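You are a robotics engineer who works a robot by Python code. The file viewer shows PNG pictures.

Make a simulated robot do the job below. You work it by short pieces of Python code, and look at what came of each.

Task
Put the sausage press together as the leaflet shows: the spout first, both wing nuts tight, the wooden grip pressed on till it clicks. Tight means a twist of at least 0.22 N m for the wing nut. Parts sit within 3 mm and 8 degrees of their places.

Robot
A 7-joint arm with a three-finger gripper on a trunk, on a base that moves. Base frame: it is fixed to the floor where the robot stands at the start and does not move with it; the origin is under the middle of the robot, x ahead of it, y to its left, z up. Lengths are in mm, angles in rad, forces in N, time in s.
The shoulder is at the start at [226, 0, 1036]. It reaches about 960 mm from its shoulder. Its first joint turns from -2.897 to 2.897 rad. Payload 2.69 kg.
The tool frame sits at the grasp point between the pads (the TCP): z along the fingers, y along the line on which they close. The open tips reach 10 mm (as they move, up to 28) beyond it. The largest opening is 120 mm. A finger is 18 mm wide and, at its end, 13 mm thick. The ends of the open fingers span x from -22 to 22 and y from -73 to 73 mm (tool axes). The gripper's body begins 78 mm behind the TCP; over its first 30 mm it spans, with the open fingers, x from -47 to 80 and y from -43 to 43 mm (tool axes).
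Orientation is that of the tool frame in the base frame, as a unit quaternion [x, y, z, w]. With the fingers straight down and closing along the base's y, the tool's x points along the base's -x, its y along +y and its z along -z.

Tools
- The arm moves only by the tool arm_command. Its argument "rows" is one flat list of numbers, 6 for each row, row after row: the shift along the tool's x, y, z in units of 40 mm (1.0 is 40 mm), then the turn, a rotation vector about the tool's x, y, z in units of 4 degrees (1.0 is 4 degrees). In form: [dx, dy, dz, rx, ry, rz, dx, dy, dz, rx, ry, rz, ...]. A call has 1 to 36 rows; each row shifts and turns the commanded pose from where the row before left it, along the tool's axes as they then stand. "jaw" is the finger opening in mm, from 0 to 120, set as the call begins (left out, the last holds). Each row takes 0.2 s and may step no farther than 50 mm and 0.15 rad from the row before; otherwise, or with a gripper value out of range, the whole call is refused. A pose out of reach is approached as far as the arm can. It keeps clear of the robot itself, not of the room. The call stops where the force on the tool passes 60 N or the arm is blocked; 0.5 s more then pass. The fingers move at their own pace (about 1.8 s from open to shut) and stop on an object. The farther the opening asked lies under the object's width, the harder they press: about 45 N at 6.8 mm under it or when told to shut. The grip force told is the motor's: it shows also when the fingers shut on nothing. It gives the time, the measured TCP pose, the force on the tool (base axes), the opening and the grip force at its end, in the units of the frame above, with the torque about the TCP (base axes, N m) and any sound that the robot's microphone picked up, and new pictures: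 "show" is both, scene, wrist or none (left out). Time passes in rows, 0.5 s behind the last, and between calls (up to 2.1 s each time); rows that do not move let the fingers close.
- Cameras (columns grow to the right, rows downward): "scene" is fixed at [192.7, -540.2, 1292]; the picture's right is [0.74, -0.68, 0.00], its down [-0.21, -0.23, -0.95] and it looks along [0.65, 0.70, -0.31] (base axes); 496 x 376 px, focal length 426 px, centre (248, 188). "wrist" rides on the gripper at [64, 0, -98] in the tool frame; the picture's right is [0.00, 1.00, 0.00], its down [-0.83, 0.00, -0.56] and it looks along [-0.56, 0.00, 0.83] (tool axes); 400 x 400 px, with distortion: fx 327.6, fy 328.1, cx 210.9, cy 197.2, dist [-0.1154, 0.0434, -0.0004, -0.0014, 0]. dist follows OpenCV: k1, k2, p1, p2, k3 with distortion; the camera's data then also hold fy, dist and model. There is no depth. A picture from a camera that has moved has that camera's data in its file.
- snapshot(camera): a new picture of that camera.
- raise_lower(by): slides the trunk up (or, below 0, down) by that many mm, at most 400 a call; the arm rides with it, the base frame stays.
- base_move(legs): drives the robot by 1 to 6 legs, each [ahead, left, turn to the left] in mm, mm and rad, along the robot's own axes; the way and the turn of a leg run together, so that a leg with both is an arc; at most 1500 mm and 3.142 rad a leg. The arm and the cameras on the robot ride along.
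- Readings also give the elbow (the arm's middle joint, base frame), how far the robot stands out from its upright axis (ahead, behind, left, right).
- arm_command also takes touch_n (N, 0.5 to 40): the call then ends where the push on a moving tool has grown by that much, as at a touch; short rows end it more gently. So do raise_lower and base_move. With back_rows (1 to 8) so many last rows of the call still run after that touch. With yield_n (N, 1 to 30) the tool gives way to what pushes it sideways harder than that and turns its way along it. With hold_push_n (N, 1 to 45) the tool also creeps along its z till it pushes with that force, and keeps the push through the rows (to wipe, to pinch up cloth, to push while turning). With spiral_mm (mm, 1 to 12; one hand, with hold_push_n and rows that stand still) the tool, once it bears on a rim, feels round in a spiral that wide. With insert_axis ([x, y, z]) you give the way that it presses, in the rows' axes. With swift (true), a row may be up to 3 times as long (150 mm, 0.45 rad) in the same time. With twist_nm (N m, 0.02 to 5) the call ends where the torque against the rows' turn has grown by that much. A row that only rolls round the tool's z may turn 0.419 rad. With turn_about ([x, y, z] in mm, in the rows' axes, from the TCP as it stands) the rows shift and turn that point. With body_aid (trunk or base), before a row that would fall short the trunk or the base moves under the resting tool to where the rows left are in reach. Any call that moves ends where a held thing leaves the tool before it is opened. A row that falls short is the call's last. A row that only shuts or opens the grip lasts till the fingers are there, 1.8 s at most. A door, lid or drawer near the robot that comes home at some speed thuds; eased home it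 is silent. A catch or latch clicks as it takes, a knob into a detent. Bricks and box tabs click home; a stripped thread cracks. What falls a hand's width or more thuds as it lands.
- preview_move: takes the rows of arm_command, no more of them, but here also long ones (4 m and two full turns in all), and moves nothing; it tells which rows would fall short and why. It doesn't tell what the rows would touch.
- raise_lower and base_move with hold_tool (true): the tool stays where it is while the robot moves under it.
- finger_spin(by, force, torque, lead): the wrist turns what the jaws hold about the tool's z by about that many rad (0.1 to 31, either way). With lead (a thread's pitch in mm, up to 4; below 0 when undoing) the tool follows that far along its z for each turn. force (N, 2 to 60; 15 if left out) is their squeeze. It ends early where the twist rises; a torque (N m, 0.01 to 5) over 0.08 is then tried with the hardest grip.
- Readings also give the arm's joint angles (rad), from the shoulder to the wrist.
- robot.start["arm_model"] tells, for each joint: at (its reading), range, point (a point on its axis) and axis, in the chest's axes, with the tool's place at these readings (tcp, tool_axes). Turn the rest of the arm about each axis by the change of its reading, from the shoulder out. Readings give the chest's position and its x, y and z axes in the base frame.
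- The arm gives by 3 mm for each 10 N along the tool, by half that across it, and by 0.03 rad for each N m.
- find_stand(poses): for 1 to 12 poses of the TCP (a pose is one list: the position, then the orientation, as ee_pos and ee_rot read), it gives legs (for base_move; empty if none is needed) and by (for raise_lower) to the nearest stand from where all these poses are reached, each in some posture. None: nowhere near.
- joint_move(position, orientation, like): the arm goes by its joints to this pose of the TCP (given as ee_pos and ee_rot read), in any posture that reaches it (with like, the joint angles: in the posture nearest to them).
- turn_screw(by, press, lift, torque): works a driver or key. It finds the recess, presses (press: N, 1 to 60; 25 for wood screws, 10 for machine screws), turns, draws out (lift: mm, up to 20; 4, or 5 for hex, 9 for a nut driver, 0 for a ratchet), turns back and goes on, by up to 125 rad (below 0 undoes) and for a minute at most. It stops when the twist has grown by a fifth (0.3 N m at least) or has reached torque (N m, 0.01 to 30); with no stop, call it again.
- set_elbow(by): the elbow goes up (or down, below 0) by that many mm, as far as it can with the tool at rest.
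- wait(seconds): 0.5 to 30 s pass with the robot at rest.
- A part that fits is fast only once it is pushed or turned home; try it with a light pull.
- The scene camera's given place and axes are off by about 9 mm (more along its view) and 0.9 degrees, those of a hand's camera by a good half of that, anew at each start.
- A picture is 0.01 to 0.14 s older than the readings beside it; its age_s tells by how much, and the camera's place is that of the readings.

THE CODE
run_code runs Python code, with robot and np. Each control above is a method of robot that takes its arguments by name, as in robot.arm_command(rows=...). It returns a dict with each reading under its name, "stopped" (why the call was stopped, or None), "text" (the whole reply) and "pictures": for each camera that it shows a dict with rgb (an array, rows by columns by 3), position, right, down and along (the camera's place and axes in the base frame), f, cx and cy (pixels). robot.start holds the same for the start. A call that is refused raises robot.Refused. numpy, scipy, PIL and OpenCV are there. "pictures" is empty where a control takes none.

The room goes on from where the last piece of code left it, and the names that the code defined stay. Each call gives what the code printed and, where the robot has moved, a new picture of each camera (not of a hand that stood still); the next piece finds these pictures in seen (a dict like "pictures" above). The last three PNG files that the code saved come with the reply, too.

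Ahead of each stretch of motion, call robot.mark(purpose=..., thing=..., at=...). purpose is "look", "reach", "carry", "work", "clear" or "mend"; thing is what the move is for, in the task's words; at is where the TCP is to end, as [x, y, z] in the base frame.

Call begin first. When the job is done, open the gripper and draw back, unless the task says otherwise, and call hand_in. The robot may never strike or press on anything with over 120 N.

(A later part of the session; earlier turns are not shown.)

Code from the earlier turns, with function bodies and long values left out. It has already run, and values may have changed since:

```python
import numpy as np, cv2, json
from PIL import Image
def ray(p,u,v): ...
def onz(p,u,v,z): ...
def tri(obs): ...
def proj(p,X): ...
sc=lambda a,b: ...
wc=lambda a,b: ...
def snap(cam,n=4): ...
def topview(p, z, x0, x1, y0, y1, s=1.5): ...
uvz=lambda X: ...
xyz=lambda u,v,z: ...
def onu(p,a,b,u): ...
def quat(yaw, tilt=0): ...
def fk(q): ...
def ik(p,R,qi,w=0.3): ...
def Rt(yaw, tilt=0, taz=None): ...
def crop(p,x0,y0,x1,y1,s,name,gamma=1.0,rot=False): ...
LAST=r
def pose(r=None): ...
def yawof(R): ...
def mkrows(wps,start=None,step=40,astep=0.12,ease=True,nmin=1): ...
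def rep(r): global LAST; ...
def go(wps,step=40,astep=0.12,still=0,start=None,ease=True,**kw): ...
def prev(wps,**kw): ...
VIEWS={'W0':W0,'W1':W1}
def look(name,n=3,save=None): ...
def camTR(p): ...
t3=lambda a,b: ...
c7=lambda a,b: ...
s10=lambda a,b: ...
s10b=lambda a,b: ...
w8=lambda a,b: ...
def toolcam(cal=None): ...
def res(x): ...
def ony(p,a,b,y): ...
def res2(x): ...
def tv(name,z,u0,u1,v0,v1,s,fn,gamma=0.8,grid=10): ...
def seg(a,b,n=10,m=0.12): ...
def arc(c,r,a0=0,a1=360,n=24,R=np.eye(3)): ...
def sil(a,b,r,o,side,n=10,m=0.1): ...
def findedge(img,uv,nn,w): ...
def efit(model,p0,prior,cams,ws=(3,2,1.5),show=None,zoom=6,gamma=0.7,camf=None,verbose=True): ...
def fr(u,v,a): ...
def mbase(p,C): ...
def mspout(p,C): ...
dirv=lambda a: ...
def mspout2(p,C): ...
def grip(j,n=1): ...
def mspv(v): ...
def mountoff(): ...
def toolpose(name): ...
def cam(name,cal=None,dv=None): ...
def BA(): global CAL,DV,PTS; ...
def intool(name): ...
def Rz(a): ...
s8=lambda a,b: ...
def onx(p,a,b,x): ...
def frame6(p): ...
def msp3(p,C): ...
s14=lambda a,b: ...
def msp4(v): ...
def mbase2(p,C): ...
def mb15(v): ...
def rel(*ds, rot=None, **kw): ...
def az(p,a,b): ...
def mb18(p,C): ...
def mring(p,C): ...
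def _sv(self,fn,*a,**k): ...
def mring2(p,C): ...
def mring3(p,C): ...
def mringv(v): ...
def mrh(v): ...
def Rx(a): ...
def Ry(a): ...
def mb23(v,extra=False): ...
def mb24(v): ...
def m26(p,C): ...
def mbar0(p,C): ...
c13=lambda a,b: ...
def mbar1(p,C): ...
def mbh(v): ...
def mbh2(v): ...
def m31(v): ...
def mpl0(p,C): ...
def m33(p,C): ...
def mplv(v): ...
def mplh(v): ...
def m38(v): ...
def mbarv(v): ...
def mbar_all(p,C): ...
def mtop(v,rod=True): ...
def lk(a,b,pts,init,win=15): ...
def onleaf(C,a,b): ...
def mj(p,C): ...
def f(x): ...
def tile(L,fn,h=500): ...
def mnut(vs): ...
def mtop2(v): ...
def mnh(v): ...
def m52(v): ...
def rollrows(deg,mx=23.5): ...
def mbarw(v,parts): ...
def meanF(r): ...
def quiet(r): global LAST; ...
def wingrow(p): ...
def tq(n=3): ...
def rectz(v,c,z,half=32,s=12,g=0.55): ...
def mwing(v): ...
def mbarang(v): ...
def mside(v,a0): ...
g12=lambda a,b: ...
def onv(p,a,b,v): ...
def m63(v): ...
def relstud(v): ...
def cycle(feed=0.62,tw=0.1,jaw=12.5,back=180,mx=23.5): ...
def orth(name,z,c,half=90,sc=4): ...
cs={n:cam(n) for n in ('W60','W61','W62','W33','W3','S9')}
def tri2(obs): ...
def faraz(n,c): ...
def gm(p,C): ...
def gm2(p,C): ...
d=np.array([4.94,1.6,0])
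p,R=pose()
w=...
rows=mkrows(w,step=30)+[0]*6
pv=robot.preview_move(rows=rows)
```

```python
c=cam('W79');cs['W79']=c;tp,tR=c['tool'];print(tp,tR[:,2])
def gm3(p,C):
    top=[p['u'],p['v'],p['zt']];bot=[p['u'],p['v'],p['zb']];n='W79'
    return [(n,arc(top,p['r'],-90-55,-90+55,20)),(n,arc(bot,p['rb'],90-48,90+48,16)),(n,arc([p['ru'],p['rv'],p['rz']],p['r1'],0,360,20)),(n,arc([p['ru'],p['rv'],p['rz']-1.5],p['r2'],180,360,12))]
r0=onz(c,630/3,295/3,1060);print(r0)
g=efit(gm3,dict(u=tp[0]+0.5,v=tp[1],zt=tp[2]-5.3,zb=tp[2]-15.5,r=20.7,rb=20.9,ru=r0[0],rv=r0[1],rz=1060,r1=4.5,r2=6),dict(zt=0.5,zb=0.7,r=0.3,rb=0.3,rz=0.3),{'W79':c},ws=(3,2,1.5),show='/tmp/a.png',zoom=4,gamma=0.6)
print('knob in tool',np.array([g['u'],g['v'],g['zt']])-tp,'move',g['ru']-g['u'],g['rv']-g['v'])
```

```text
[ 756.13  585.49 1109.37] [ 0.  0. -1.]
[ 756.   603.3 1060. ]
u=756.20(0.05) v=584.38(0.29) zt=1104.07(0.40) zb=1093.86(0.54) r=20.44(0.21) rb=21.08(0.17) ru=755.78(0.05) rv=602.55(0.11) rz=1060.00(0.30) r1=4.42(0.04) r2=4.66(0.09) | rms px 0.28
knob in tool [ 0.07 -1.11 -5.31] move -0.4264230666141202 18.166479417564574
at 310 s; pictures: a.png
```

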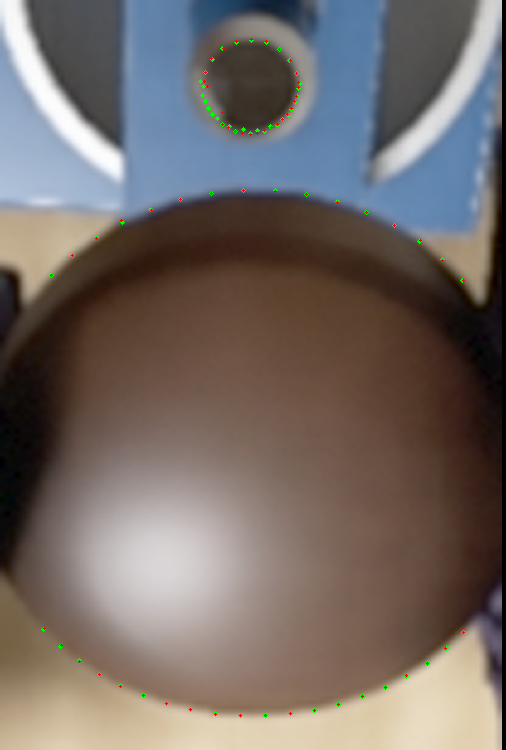

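```python
p,R=pose()
d=np.array([-0.35,18.0,0])
go([(p+d*0.8+[0,0,-4],Rt(270)),(p+d+[0,0,-9],Rt(270)),(p+d+[0,0,-14],Rt(270))],step=8,still=1)
look('W80')
c=cam('W80');print(c['tool'][0])
crop(VIEWS['W80'],140,20,290,240,5,'/tmp/a.png',0.6)
```

```text
t 311.2 uvz [ 756.38  603.97 1094.9 ] yaw -90.17 zaxis [   0.2   -0.1 -100. ] F [-0.44  0.39 -0.1 ] M [-0.02  0.    0.  ] open 40.7 gf 44.7 | stop: None
   q [0.154, 2.054, -1.246, 1.593, -1.061, 1.847, 0.021] elbow [ 731.  265. 1217.]
   >> joints allow a turn about the tool's z of: [2.967, -2.967]
[ 756.61  604.54 1094.6 ]
at 311 s; pictures: scene, wrist, a.png
```

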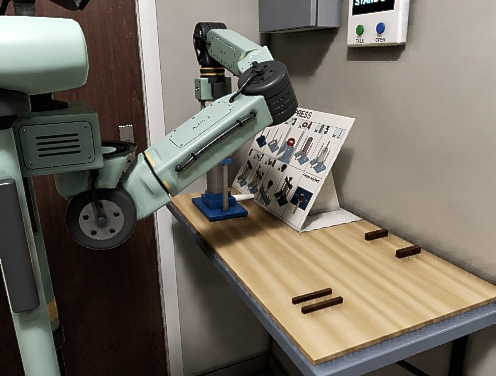

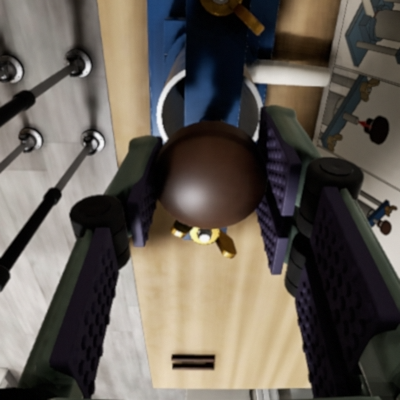

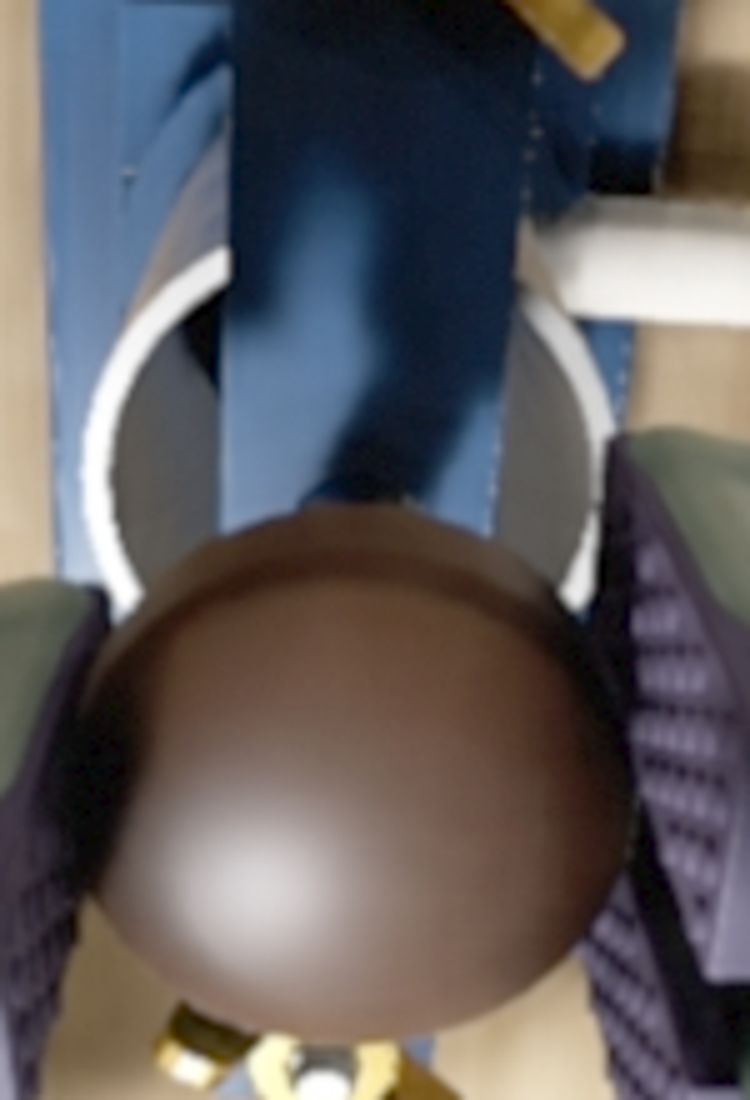

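```python
def rim(n):
    c=cam(n)
    def m(p,C):
        o=[p['u'],p['v'],p['z']]
        aa=[(-40,45),(135,215)] if n=='W79' else [(-12,45),(135,200)]
        return [(n,arc(o,p[k],a0,a1,12)) for k in ('ri','ro') for a0,a1 in aa]
    return efit(m,dict(u=756.3,v=603.5,z=ZR,ri=RI,ro=RO),dict(z=0.01,ri=1,ro=1),{n:c},ws=(2,1.5,1.5),show='/tmp/%s.png'%n,zoom=3)
c=cam('W79')
# rim height from its known centre
for z in (1000,1005,1010,1015,1020):
    a=onz(c,471/3,225/3,z);b=onz(c,789/3,232/3,z);print(z,(a+b)/2,np.linalg.norm(a-b)/2)
```

```text
1000 [ 756.57  598.88 1000.  ] 32.690914897528046
1005 [ 756.52  600.08 1005.  ] 31.897586554212186
1010 [ 756.47  601.29 1010.  ] 31.10425821089627
1015 [ 756.42  602.49 1015.  ] 30.31092986758041
1020 [ 756.37  603.69 1020.  ] 29.51760152426455
at 311 s; pictures: none, as the robot has not moved
```

```python
ZR,RI,RO=1018,27.3,29.9
a=rim('W79');b=rim('W80')
e=np.array([b['u']-a['u'],b['v']-a['v']]);print('apparent shift',e)
rod=np.array([g['ru'],g['rv']])+e
knob=cam('W80')['tool'][0][:2]+np.array([0.07,-0.9])
print('rod',rod,'knob',knob,'corr',rod-knob)
```

```text
u=756.09(0.03) v=602.62(0.06) z=1018.00(0.01) ri=26.83(0.04) ro=29.76(0.04) | rms px 0.17
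u=756.95(0.04) v=602.33(0.10) z=1018.00(0.01) ri=26.72(0.05) ro=29.64(0.06) | rms px 0.16
apparent shift [ 0.86 -0.29]
rod [756.64 602.25] knob [756.68 603.64] corr [-0.04 -1.39]
at 311 s; pictures: W79.png, W80.png
```

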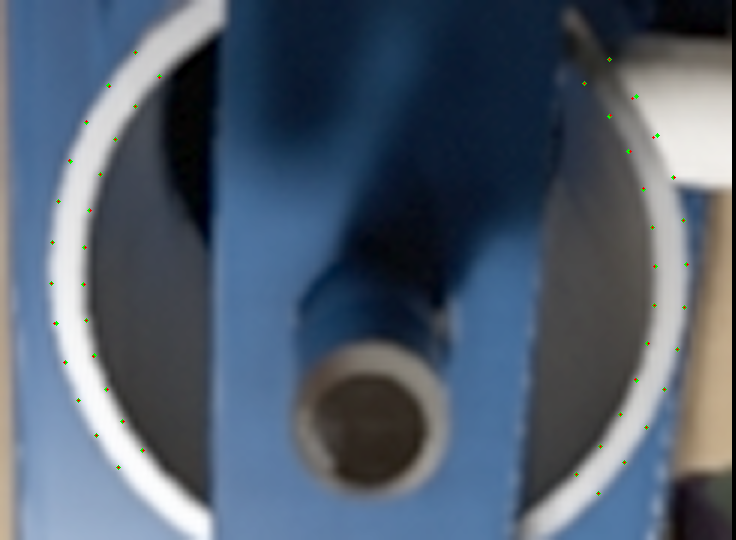

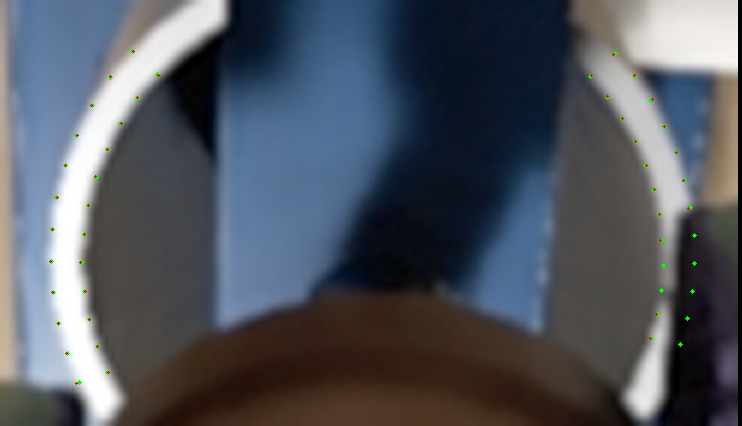

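```python
robot.mark(purpose="work",thing="wooden grip",at=list(xyz(756.3,602.8,1076)))
rel([0,-1.2,-1.5],[0,-1.2,-24],step=2.5,ease=False,touch_n=5)
look('W81');print(LAST['text'])
```

```text
t 313.2 uvz [ 755.8   603.15 1083.1 ] yaw -90.17 zaxis [   0.2   -0.1 -100. ] F [-0.92 -0.4  -1.6 ] M [ 0.01 -0.02 -0.02] open 40.7 gf 44.4 | stop: stopped in row 8: the force on the tool changed by as much as was asked; the commanded pose now lies on the row's line, as far along as the tool got
   q [0.166, 2.039, -1.255, 1.623, -1.07, 1.829, 0.031] elbow [ 735.  261. 1212.]
   >> joints allow a turn about the tool's z of: [2.967, -2.967]
   >> heard: snap
   >> stopped in row 8: the force on the tool changed by as much as was asked; the commanded pose now lies on the row's line, as far along as the tool got
clock: 313.2
ee_pos: [903.1, 345.6, 1083.1]
ee_rot: [0.808, 0.589, 0.0, 0.001]
wrist_force: [-1.0, -0.1, -1.6]
torque: [0.0, -0.02, -0.02]
opening: 40.7
grip_force: 44.4
joint angles: [0.166, 2.039, -1.255, 1.623, -1.07, 1.829, 0.031]
elbow: [780.0, 25.8, 1212.3]
joints allow a turn about the tool's z of: [2.967, -2.967]
trunk travel left (down, up): [-615.0, -2.0]
robot x, y, heading: [267.6, 207.8, -0.312]
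stands out: [632.0, 306.0, 413.0, 306.0]
chest position: [386.0, 169.1, 1038.1]
chest axes: [[0.9523, -0.3051, -0.0001], [0.3051, 0.9523, 0.0], [0.0001, 0.0, 1.0]]
heard: snap
stopped in row 8: the force on the tool changed by as much as was asked; the commanded pose now lies on the row's line, as far along as the tool got
at 313 s; pictures: scene, wrist
```

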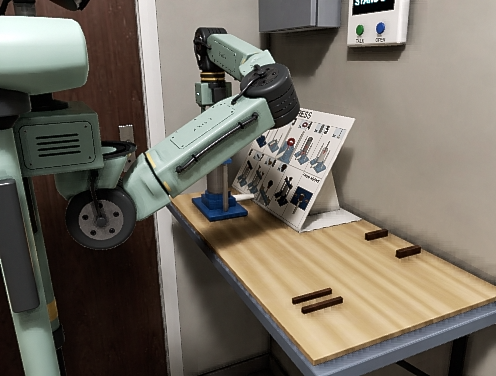

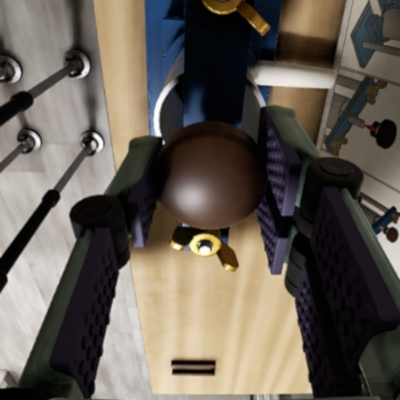

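```python
rel([0,0,-9],step=1.0,ease=False,touch_n=15,still=2)
look('W82');print(LAST['text'])
im=np.hstack([cv2.resize(VIEWS[n]['rgb'][90:270,130:300],None,fx=4,fy=4,interpolation=cv2.INTER_CUBIC) for n in ('W81','W82')])
Image.fromarray((255*(im/255.)**0.6).astype(np.uint8)).save('/tmp/a.png')
```

```text
t 316.0 uvz [ 755.27  603.82 1082.7 ] yaw -90.17 zaxis [   0.2   -0.1 -100. ] F [ 0.85 -0.36  1.6 ] M [-0.02 -0.05  0.  ] open 40.7 gf 44.3 | stop: stopped in row 11: the force on the tool changed by as much as was asked; the commanded pose now lies on the row's line, as far along as the tool got
   q [0.164, 2.039, -1.257, 1.621, -1.072, 1.827, 0.03] elbow [ 733.  259. 1209.]
   >> mean force: [2.0, -0.94, 13.13]
   >> joints allow a turn about the tool's z of: [2.967, -2.967]
   >> stopped in row 11: the force on the tool changed by as much as was asked; the commanded pose now lies on the row's line, as far along as the tool got
clock: 316.0
ee_pos: [902.8, 346.4, 1082.7]
ee_rot: [0.808, 0.589, 0.0, 0.001]
wrist_force: [0.7, -0.6, 1.6]
mean force: [2.0, -0.94, 13.13]
torque: [-0.03, -0.04, 0.0]
opening: 40.7
grip_force: 44.3
joint angles: [0.164, 2.039, -1.257, 1.621, -1.072, 1.827, 0.03]
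elbow: [776.8, 24.9, 1208.7]
joints allow a turn about the tool's z of: [2.967, -2.967]
trunk travel left (down, up): [-615.0, -2.0]
robot x, y, heading: [267.6, 207.8, -0.312]
stands out: [632.0, 306.0, 413.0, 306.0]
chest position: [386.1, 169.0, 1037.6]
chest axes: [[0.9523, -0.3051, 0.0001], [0.3051, 0.9523, 0.0001], [-0.0001, -0.0001, 1.0]]
stopped in row 11: the force on the tool changed by as much as was asked; the commanded pose now lies on the row's line, as far along as the tool got
at 316 s; pictures: scene, wrist, a.png
```

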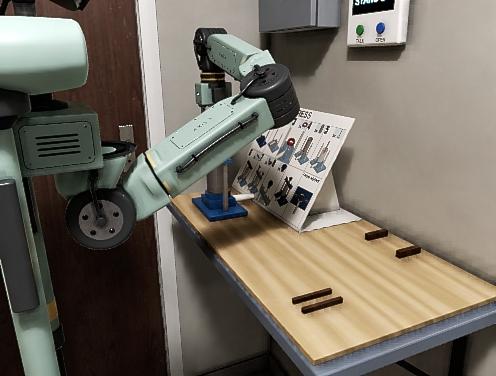

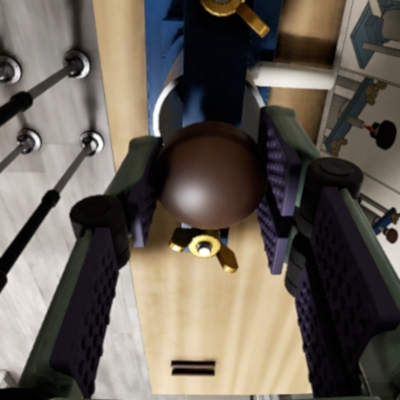

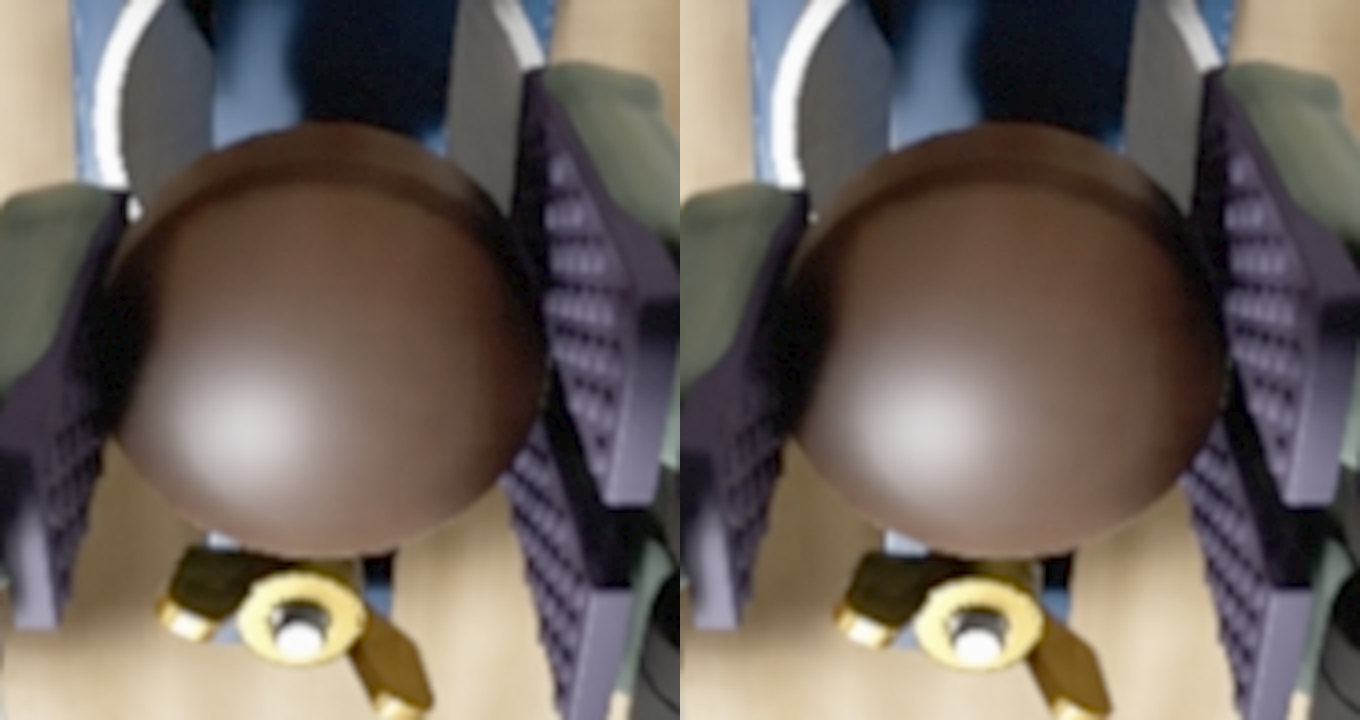

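```python
rel([0,0,5],step=2.5,ease=False,still=7)
look('W83');print(LAST['text'])
im=np.hstack([cv2.resize(VIEWS[n]['rgb'][40:270,130:300],None,fx=4,fy=4,interpolation=cv2.INTER_CUBIC) for n in ('W82','W83')])
Image.fromarray((255*(im/255.)**0.5).astype(np.uint8)).save('/tmp/a.png')
```

```text
t 317.9 uvz [ 756.01  604.48 1087.2 ] yaw -90.17 zaxis [   0.    -0.3 -100. ] F [-0.1  -0.35 -2.1 ] M [-0.01 -0.    0.  ] open 40.7 gf 45.0 | stop: None
   q [0.161, 2.046, -1.251, 1.609, -1.065, 1.836, 0.024] elbow [ 732.  259. 1213.]
   >> mean force: [-0.17, 0.08, -1.73]
   >> joints allow a turn about the tool's z of: [2.967, -2.967]
clock: 317.9
ee_pos: [903.7, 346.8, 1087.2]
ee_rot: [0.808, 0.589, -0.001, 0.001]
wrist_force: [-0.2, -0.3, -2.1]
mean force: [-0.17, 0.08, -1.73]
torque: [-0.01, 0.0, 0.0]
opening: 40.7
grip_force: 45.0
joint angles: [0.161, 2.046, -1.251, 1.609, -1.065, 1.836, 0.024]
elbow: [776.5, 25.0, 1213.0]
joints allow a turn about the tool's z of: [2.967, -2.967]
trunk travel left (down, up): [-615.0, -2.0]
robot x, y, heading: [267.6, 207.8, -0.312]
stands out: [632.0, 306.0, 413.0, 306.0]
chest position: [386.3, 169.0, 1037.8]
chest axes: [[0.9523, -0.3051, -0.0001], [0.3051, 0.9523, -0.0001], [0.0001, 0.0, 1.0]]
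at 318 s; pictures: scene, wrist, a.png
```

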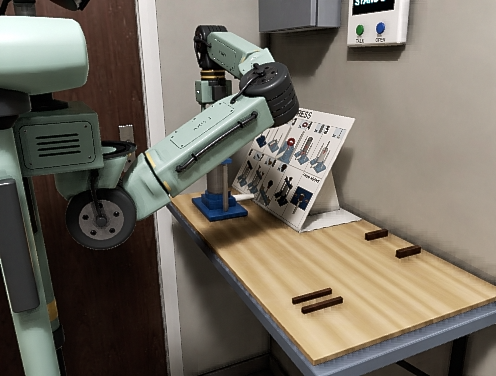

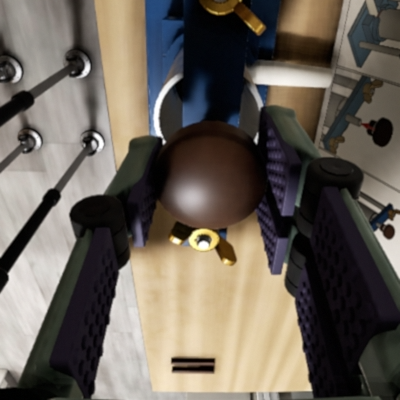

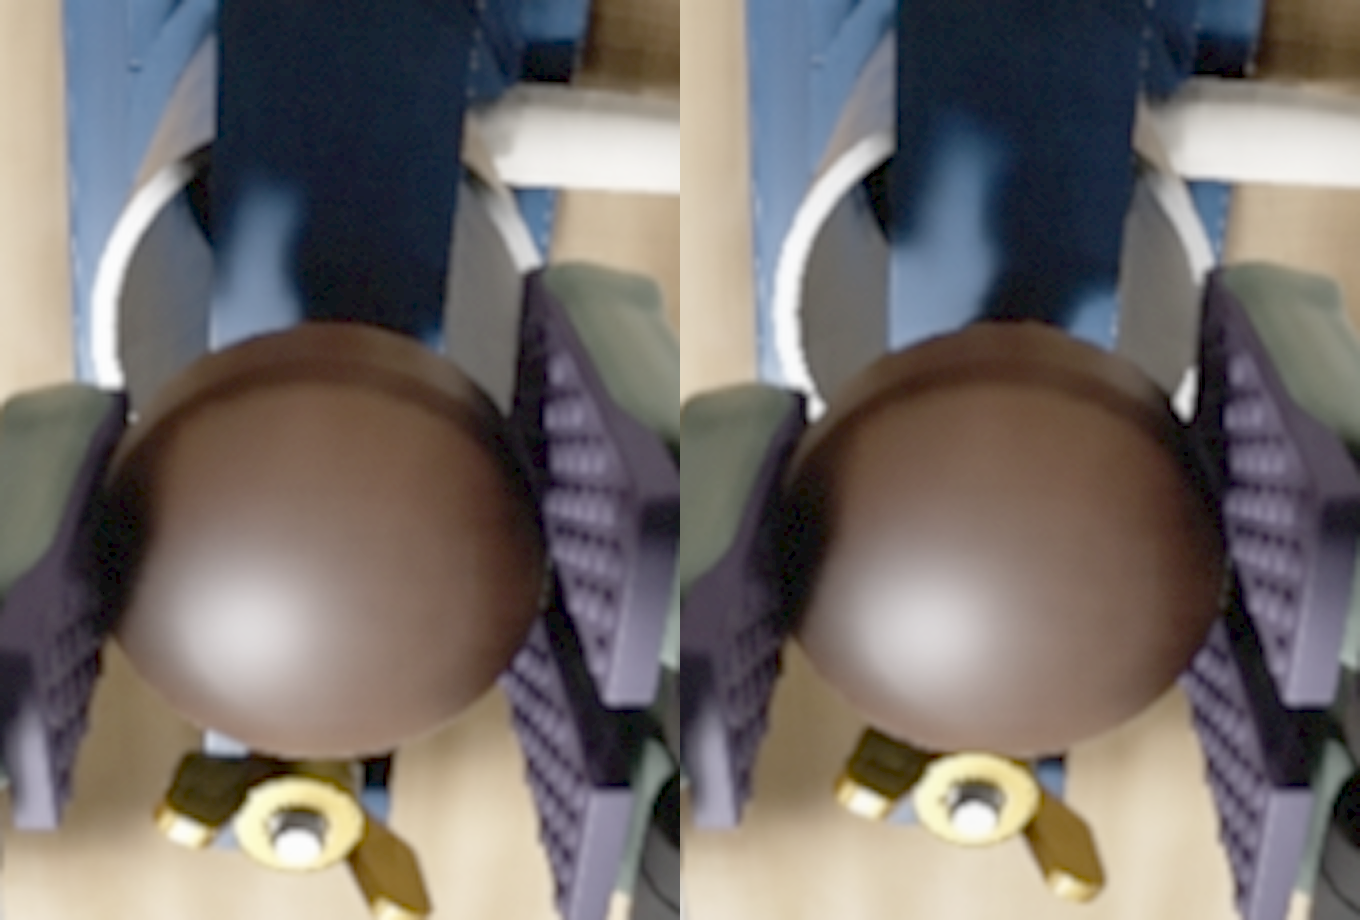

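```python
rel([-0.3,-0.7,-8],step=1.5,ease=False,touch_n=4)
p,R=pose()
assert p[2]<1084.0, p
w=[(p+[0,0,30],R),(np.array([738,620,1145.]),Rt(-78)),(np.array([695,655,1165.]),Rt(-58))]
rows=[0]*6+mkrows(w,step=26)+[0]*6
pv=robot.preview_move(rows=rows);print(pv['text'])
if pv['text'].startswith('every row is in reach'):
    robot.mark(purpose="clear",thing="wooden grip",at=list(xyz(695,655,1165)))
    rep(robot.arm_command(rows=rows,jaw=80))
    look('W84',n=5,save='/tmp/a.png')
```

```text
t 319.3 uvz [ 756.13  603.78 1082.4 ] yaw -90.17 zaxis [   0.    0. -100.] F [ 0.58 -1.18 -0.3 ] M [-0.01 -0.01  0.04] open 40.7 gf 44.6 | stop: None
   q [0.166, 2.039, -1.255, 1.625, -1.07, 1.826, 0.03] elbow [ 735.  258. 1211.]
   >> joints allow a turn about the tool's z of: [2.967, -3.142]
every row is in reach
t 322.8 uvz [ 694.02  655.17 1163.1 ] yaw -57.97 zaxis [  -0.3   -0.1 -100. ] F [ 0.29  0.41 -0.9 ] M [-0.02  0.02  0.01] open 80.4 gf 0.0 | stop: None
   q [-0.073, 2.11, -1.164, 1.429, -1.04, 1.991, -0.4] elbow [ 715.  333. 1235.]
   >> joints allow a turn about the tool's z of: [3.316, -2.618]
at 323 s; pictures: scene, wrist, a.png
```

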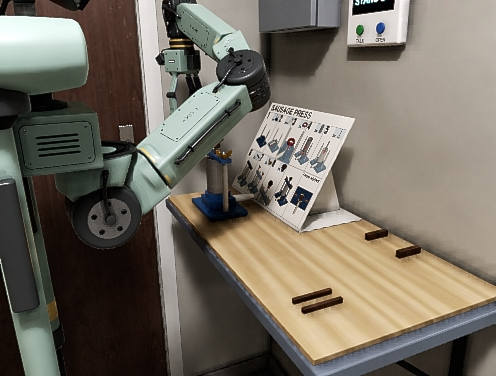

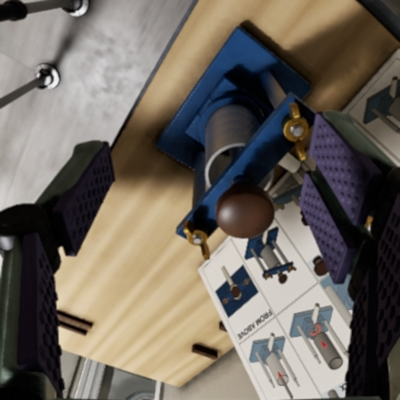

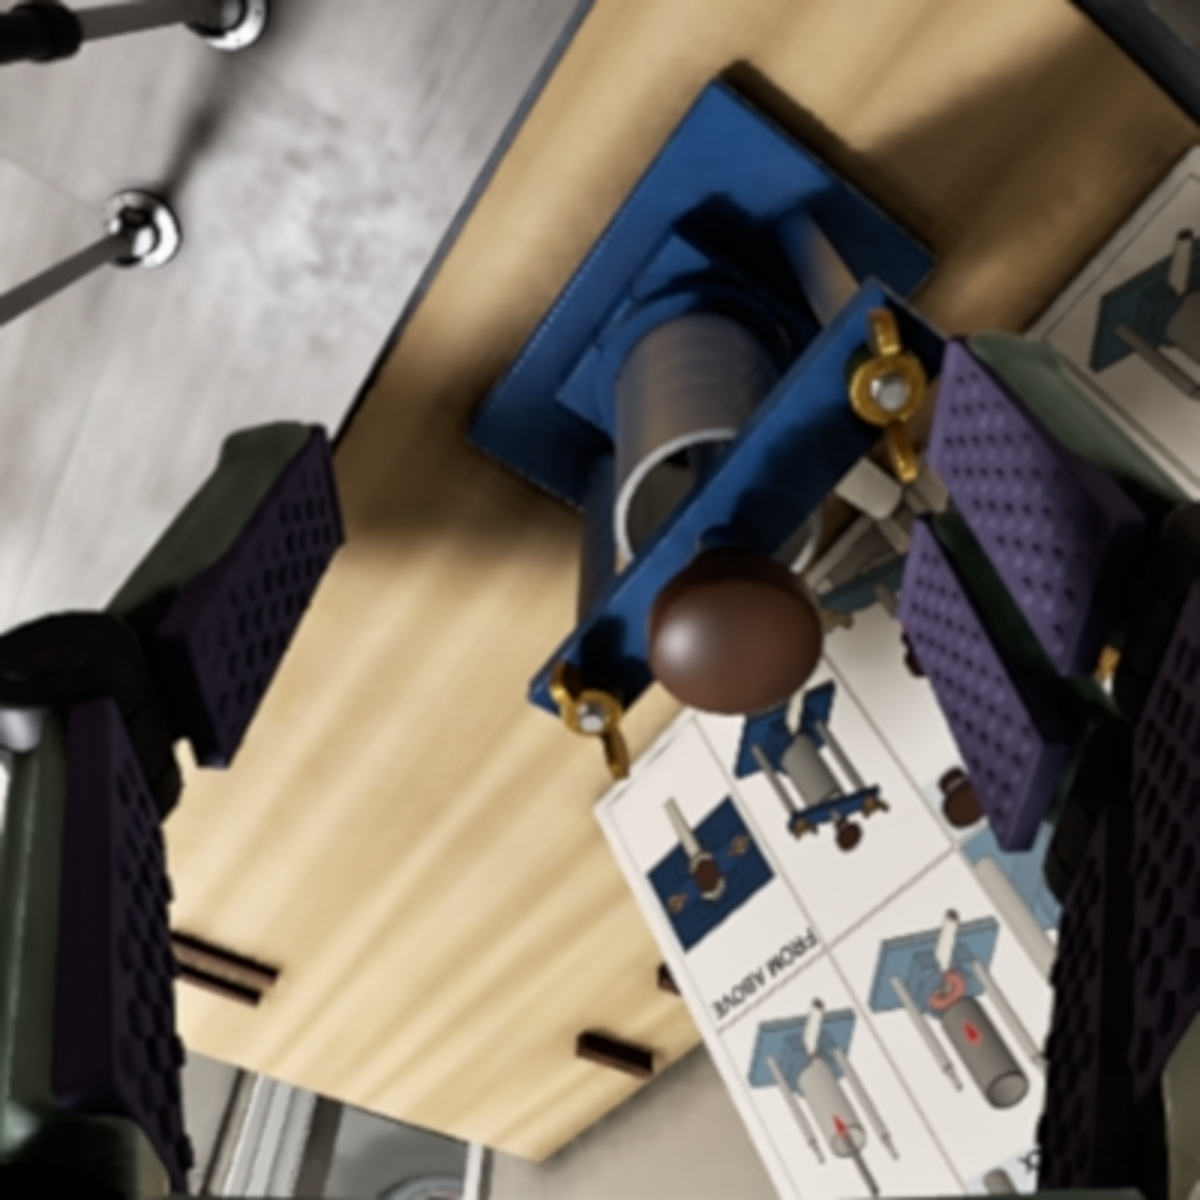

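```python
c=cam('W84');cs['W84']=c
a=faraz('W84',(756,603))
def m(p,C):
    n='W84'
    return [(n,arc([p['u'],p['v'],p['zt']],20.6,a-90,a+90,24)),(n,arc([p['u'],p['v'],p['zt']-10.3],21.0,a+115,a+245,14)),(n,arc([p['bu'],p['bv'],1018],29.7,130,215,12)),(n,arc([p['bu'],p['bv'],1018],26.8,130,215,12))]
gg=efit(m,dict(u=756,v=603,zt=1077,bu=756.3,bv=603),dict(zt=5),{'W84':c},ws=(3,2,1.5),show='/tmp/a.png',zoom=4,gamma=0.6)
p=snap('scene',6)
s0=VIEWS['S0']['rgb'];s1=p['rgb']
Image.fromarray(np.hstack([cv2.resize((255*(s[90:350,150:496]/255.)**0.75).astype(np.uint8),None,fx=2.3,fy=2.3,interpolation=cv2.INTER_CUBIC) for s in (s0,s1)])).save('/tmp/b.png')
crop(p,180,130,270,230,10,'/tmp/c.png',0.6)
```

```text
u=758.49(0.25) v=601.30(0.28) zt=1074.08(0.45) bu=757.51(0.06) bv=602.96(0.13) | rms px 0.30
at 323 s; pictures: a.png, b.png, c.png
```

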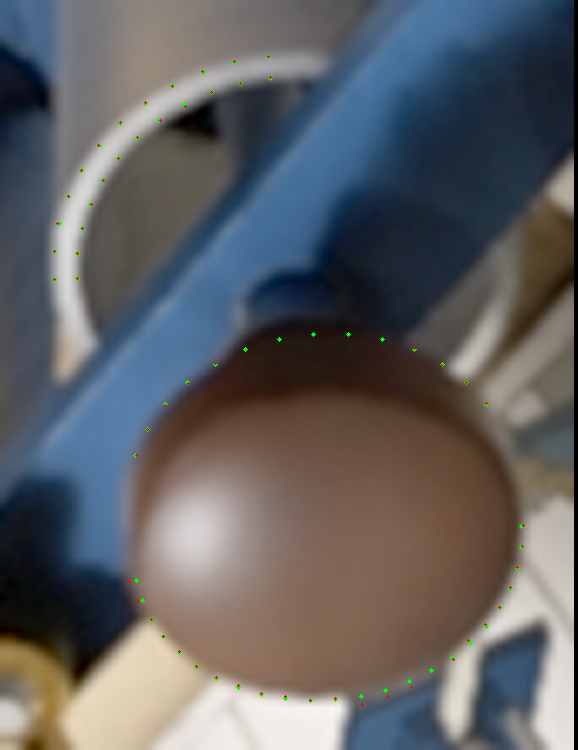

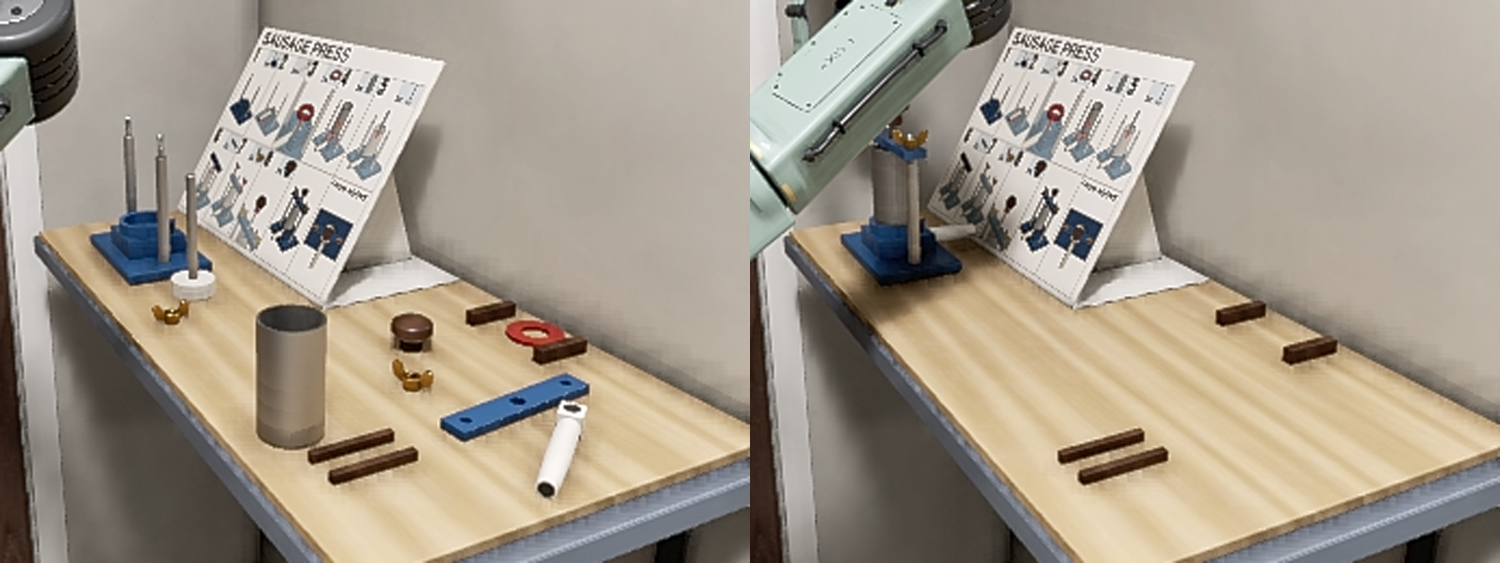

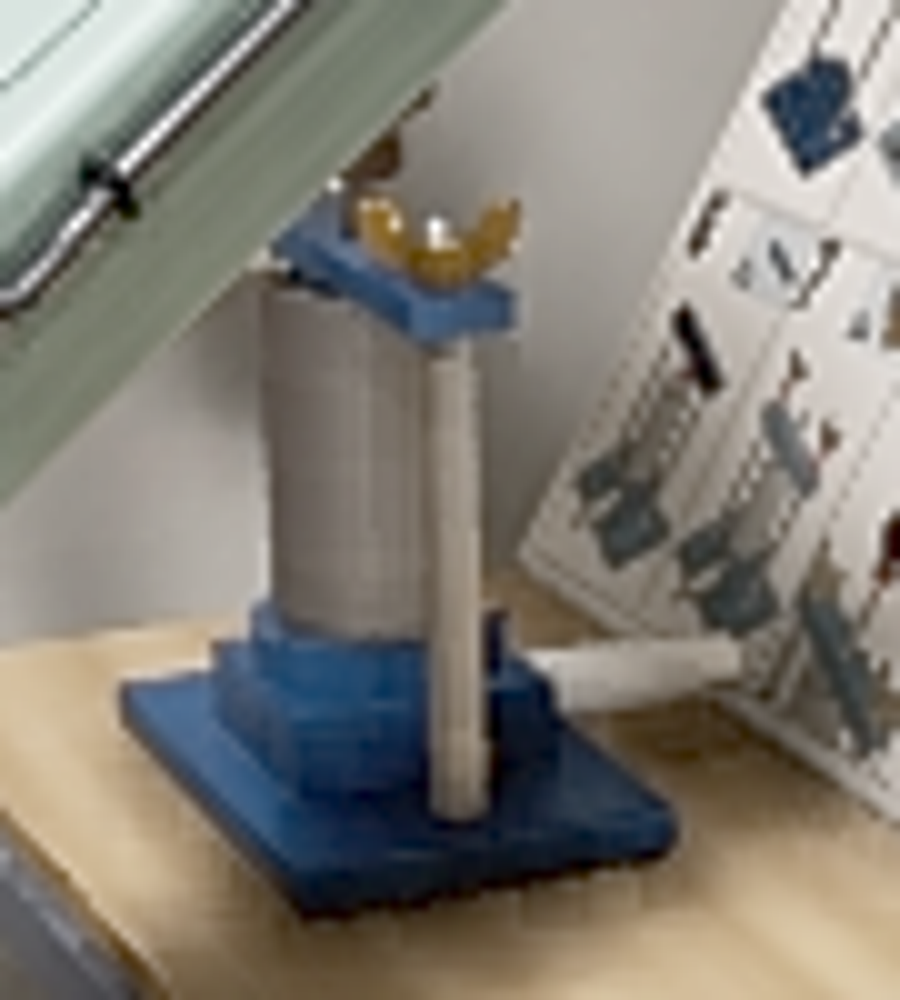

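Request:
hand_in()

```text
Handed in.
```

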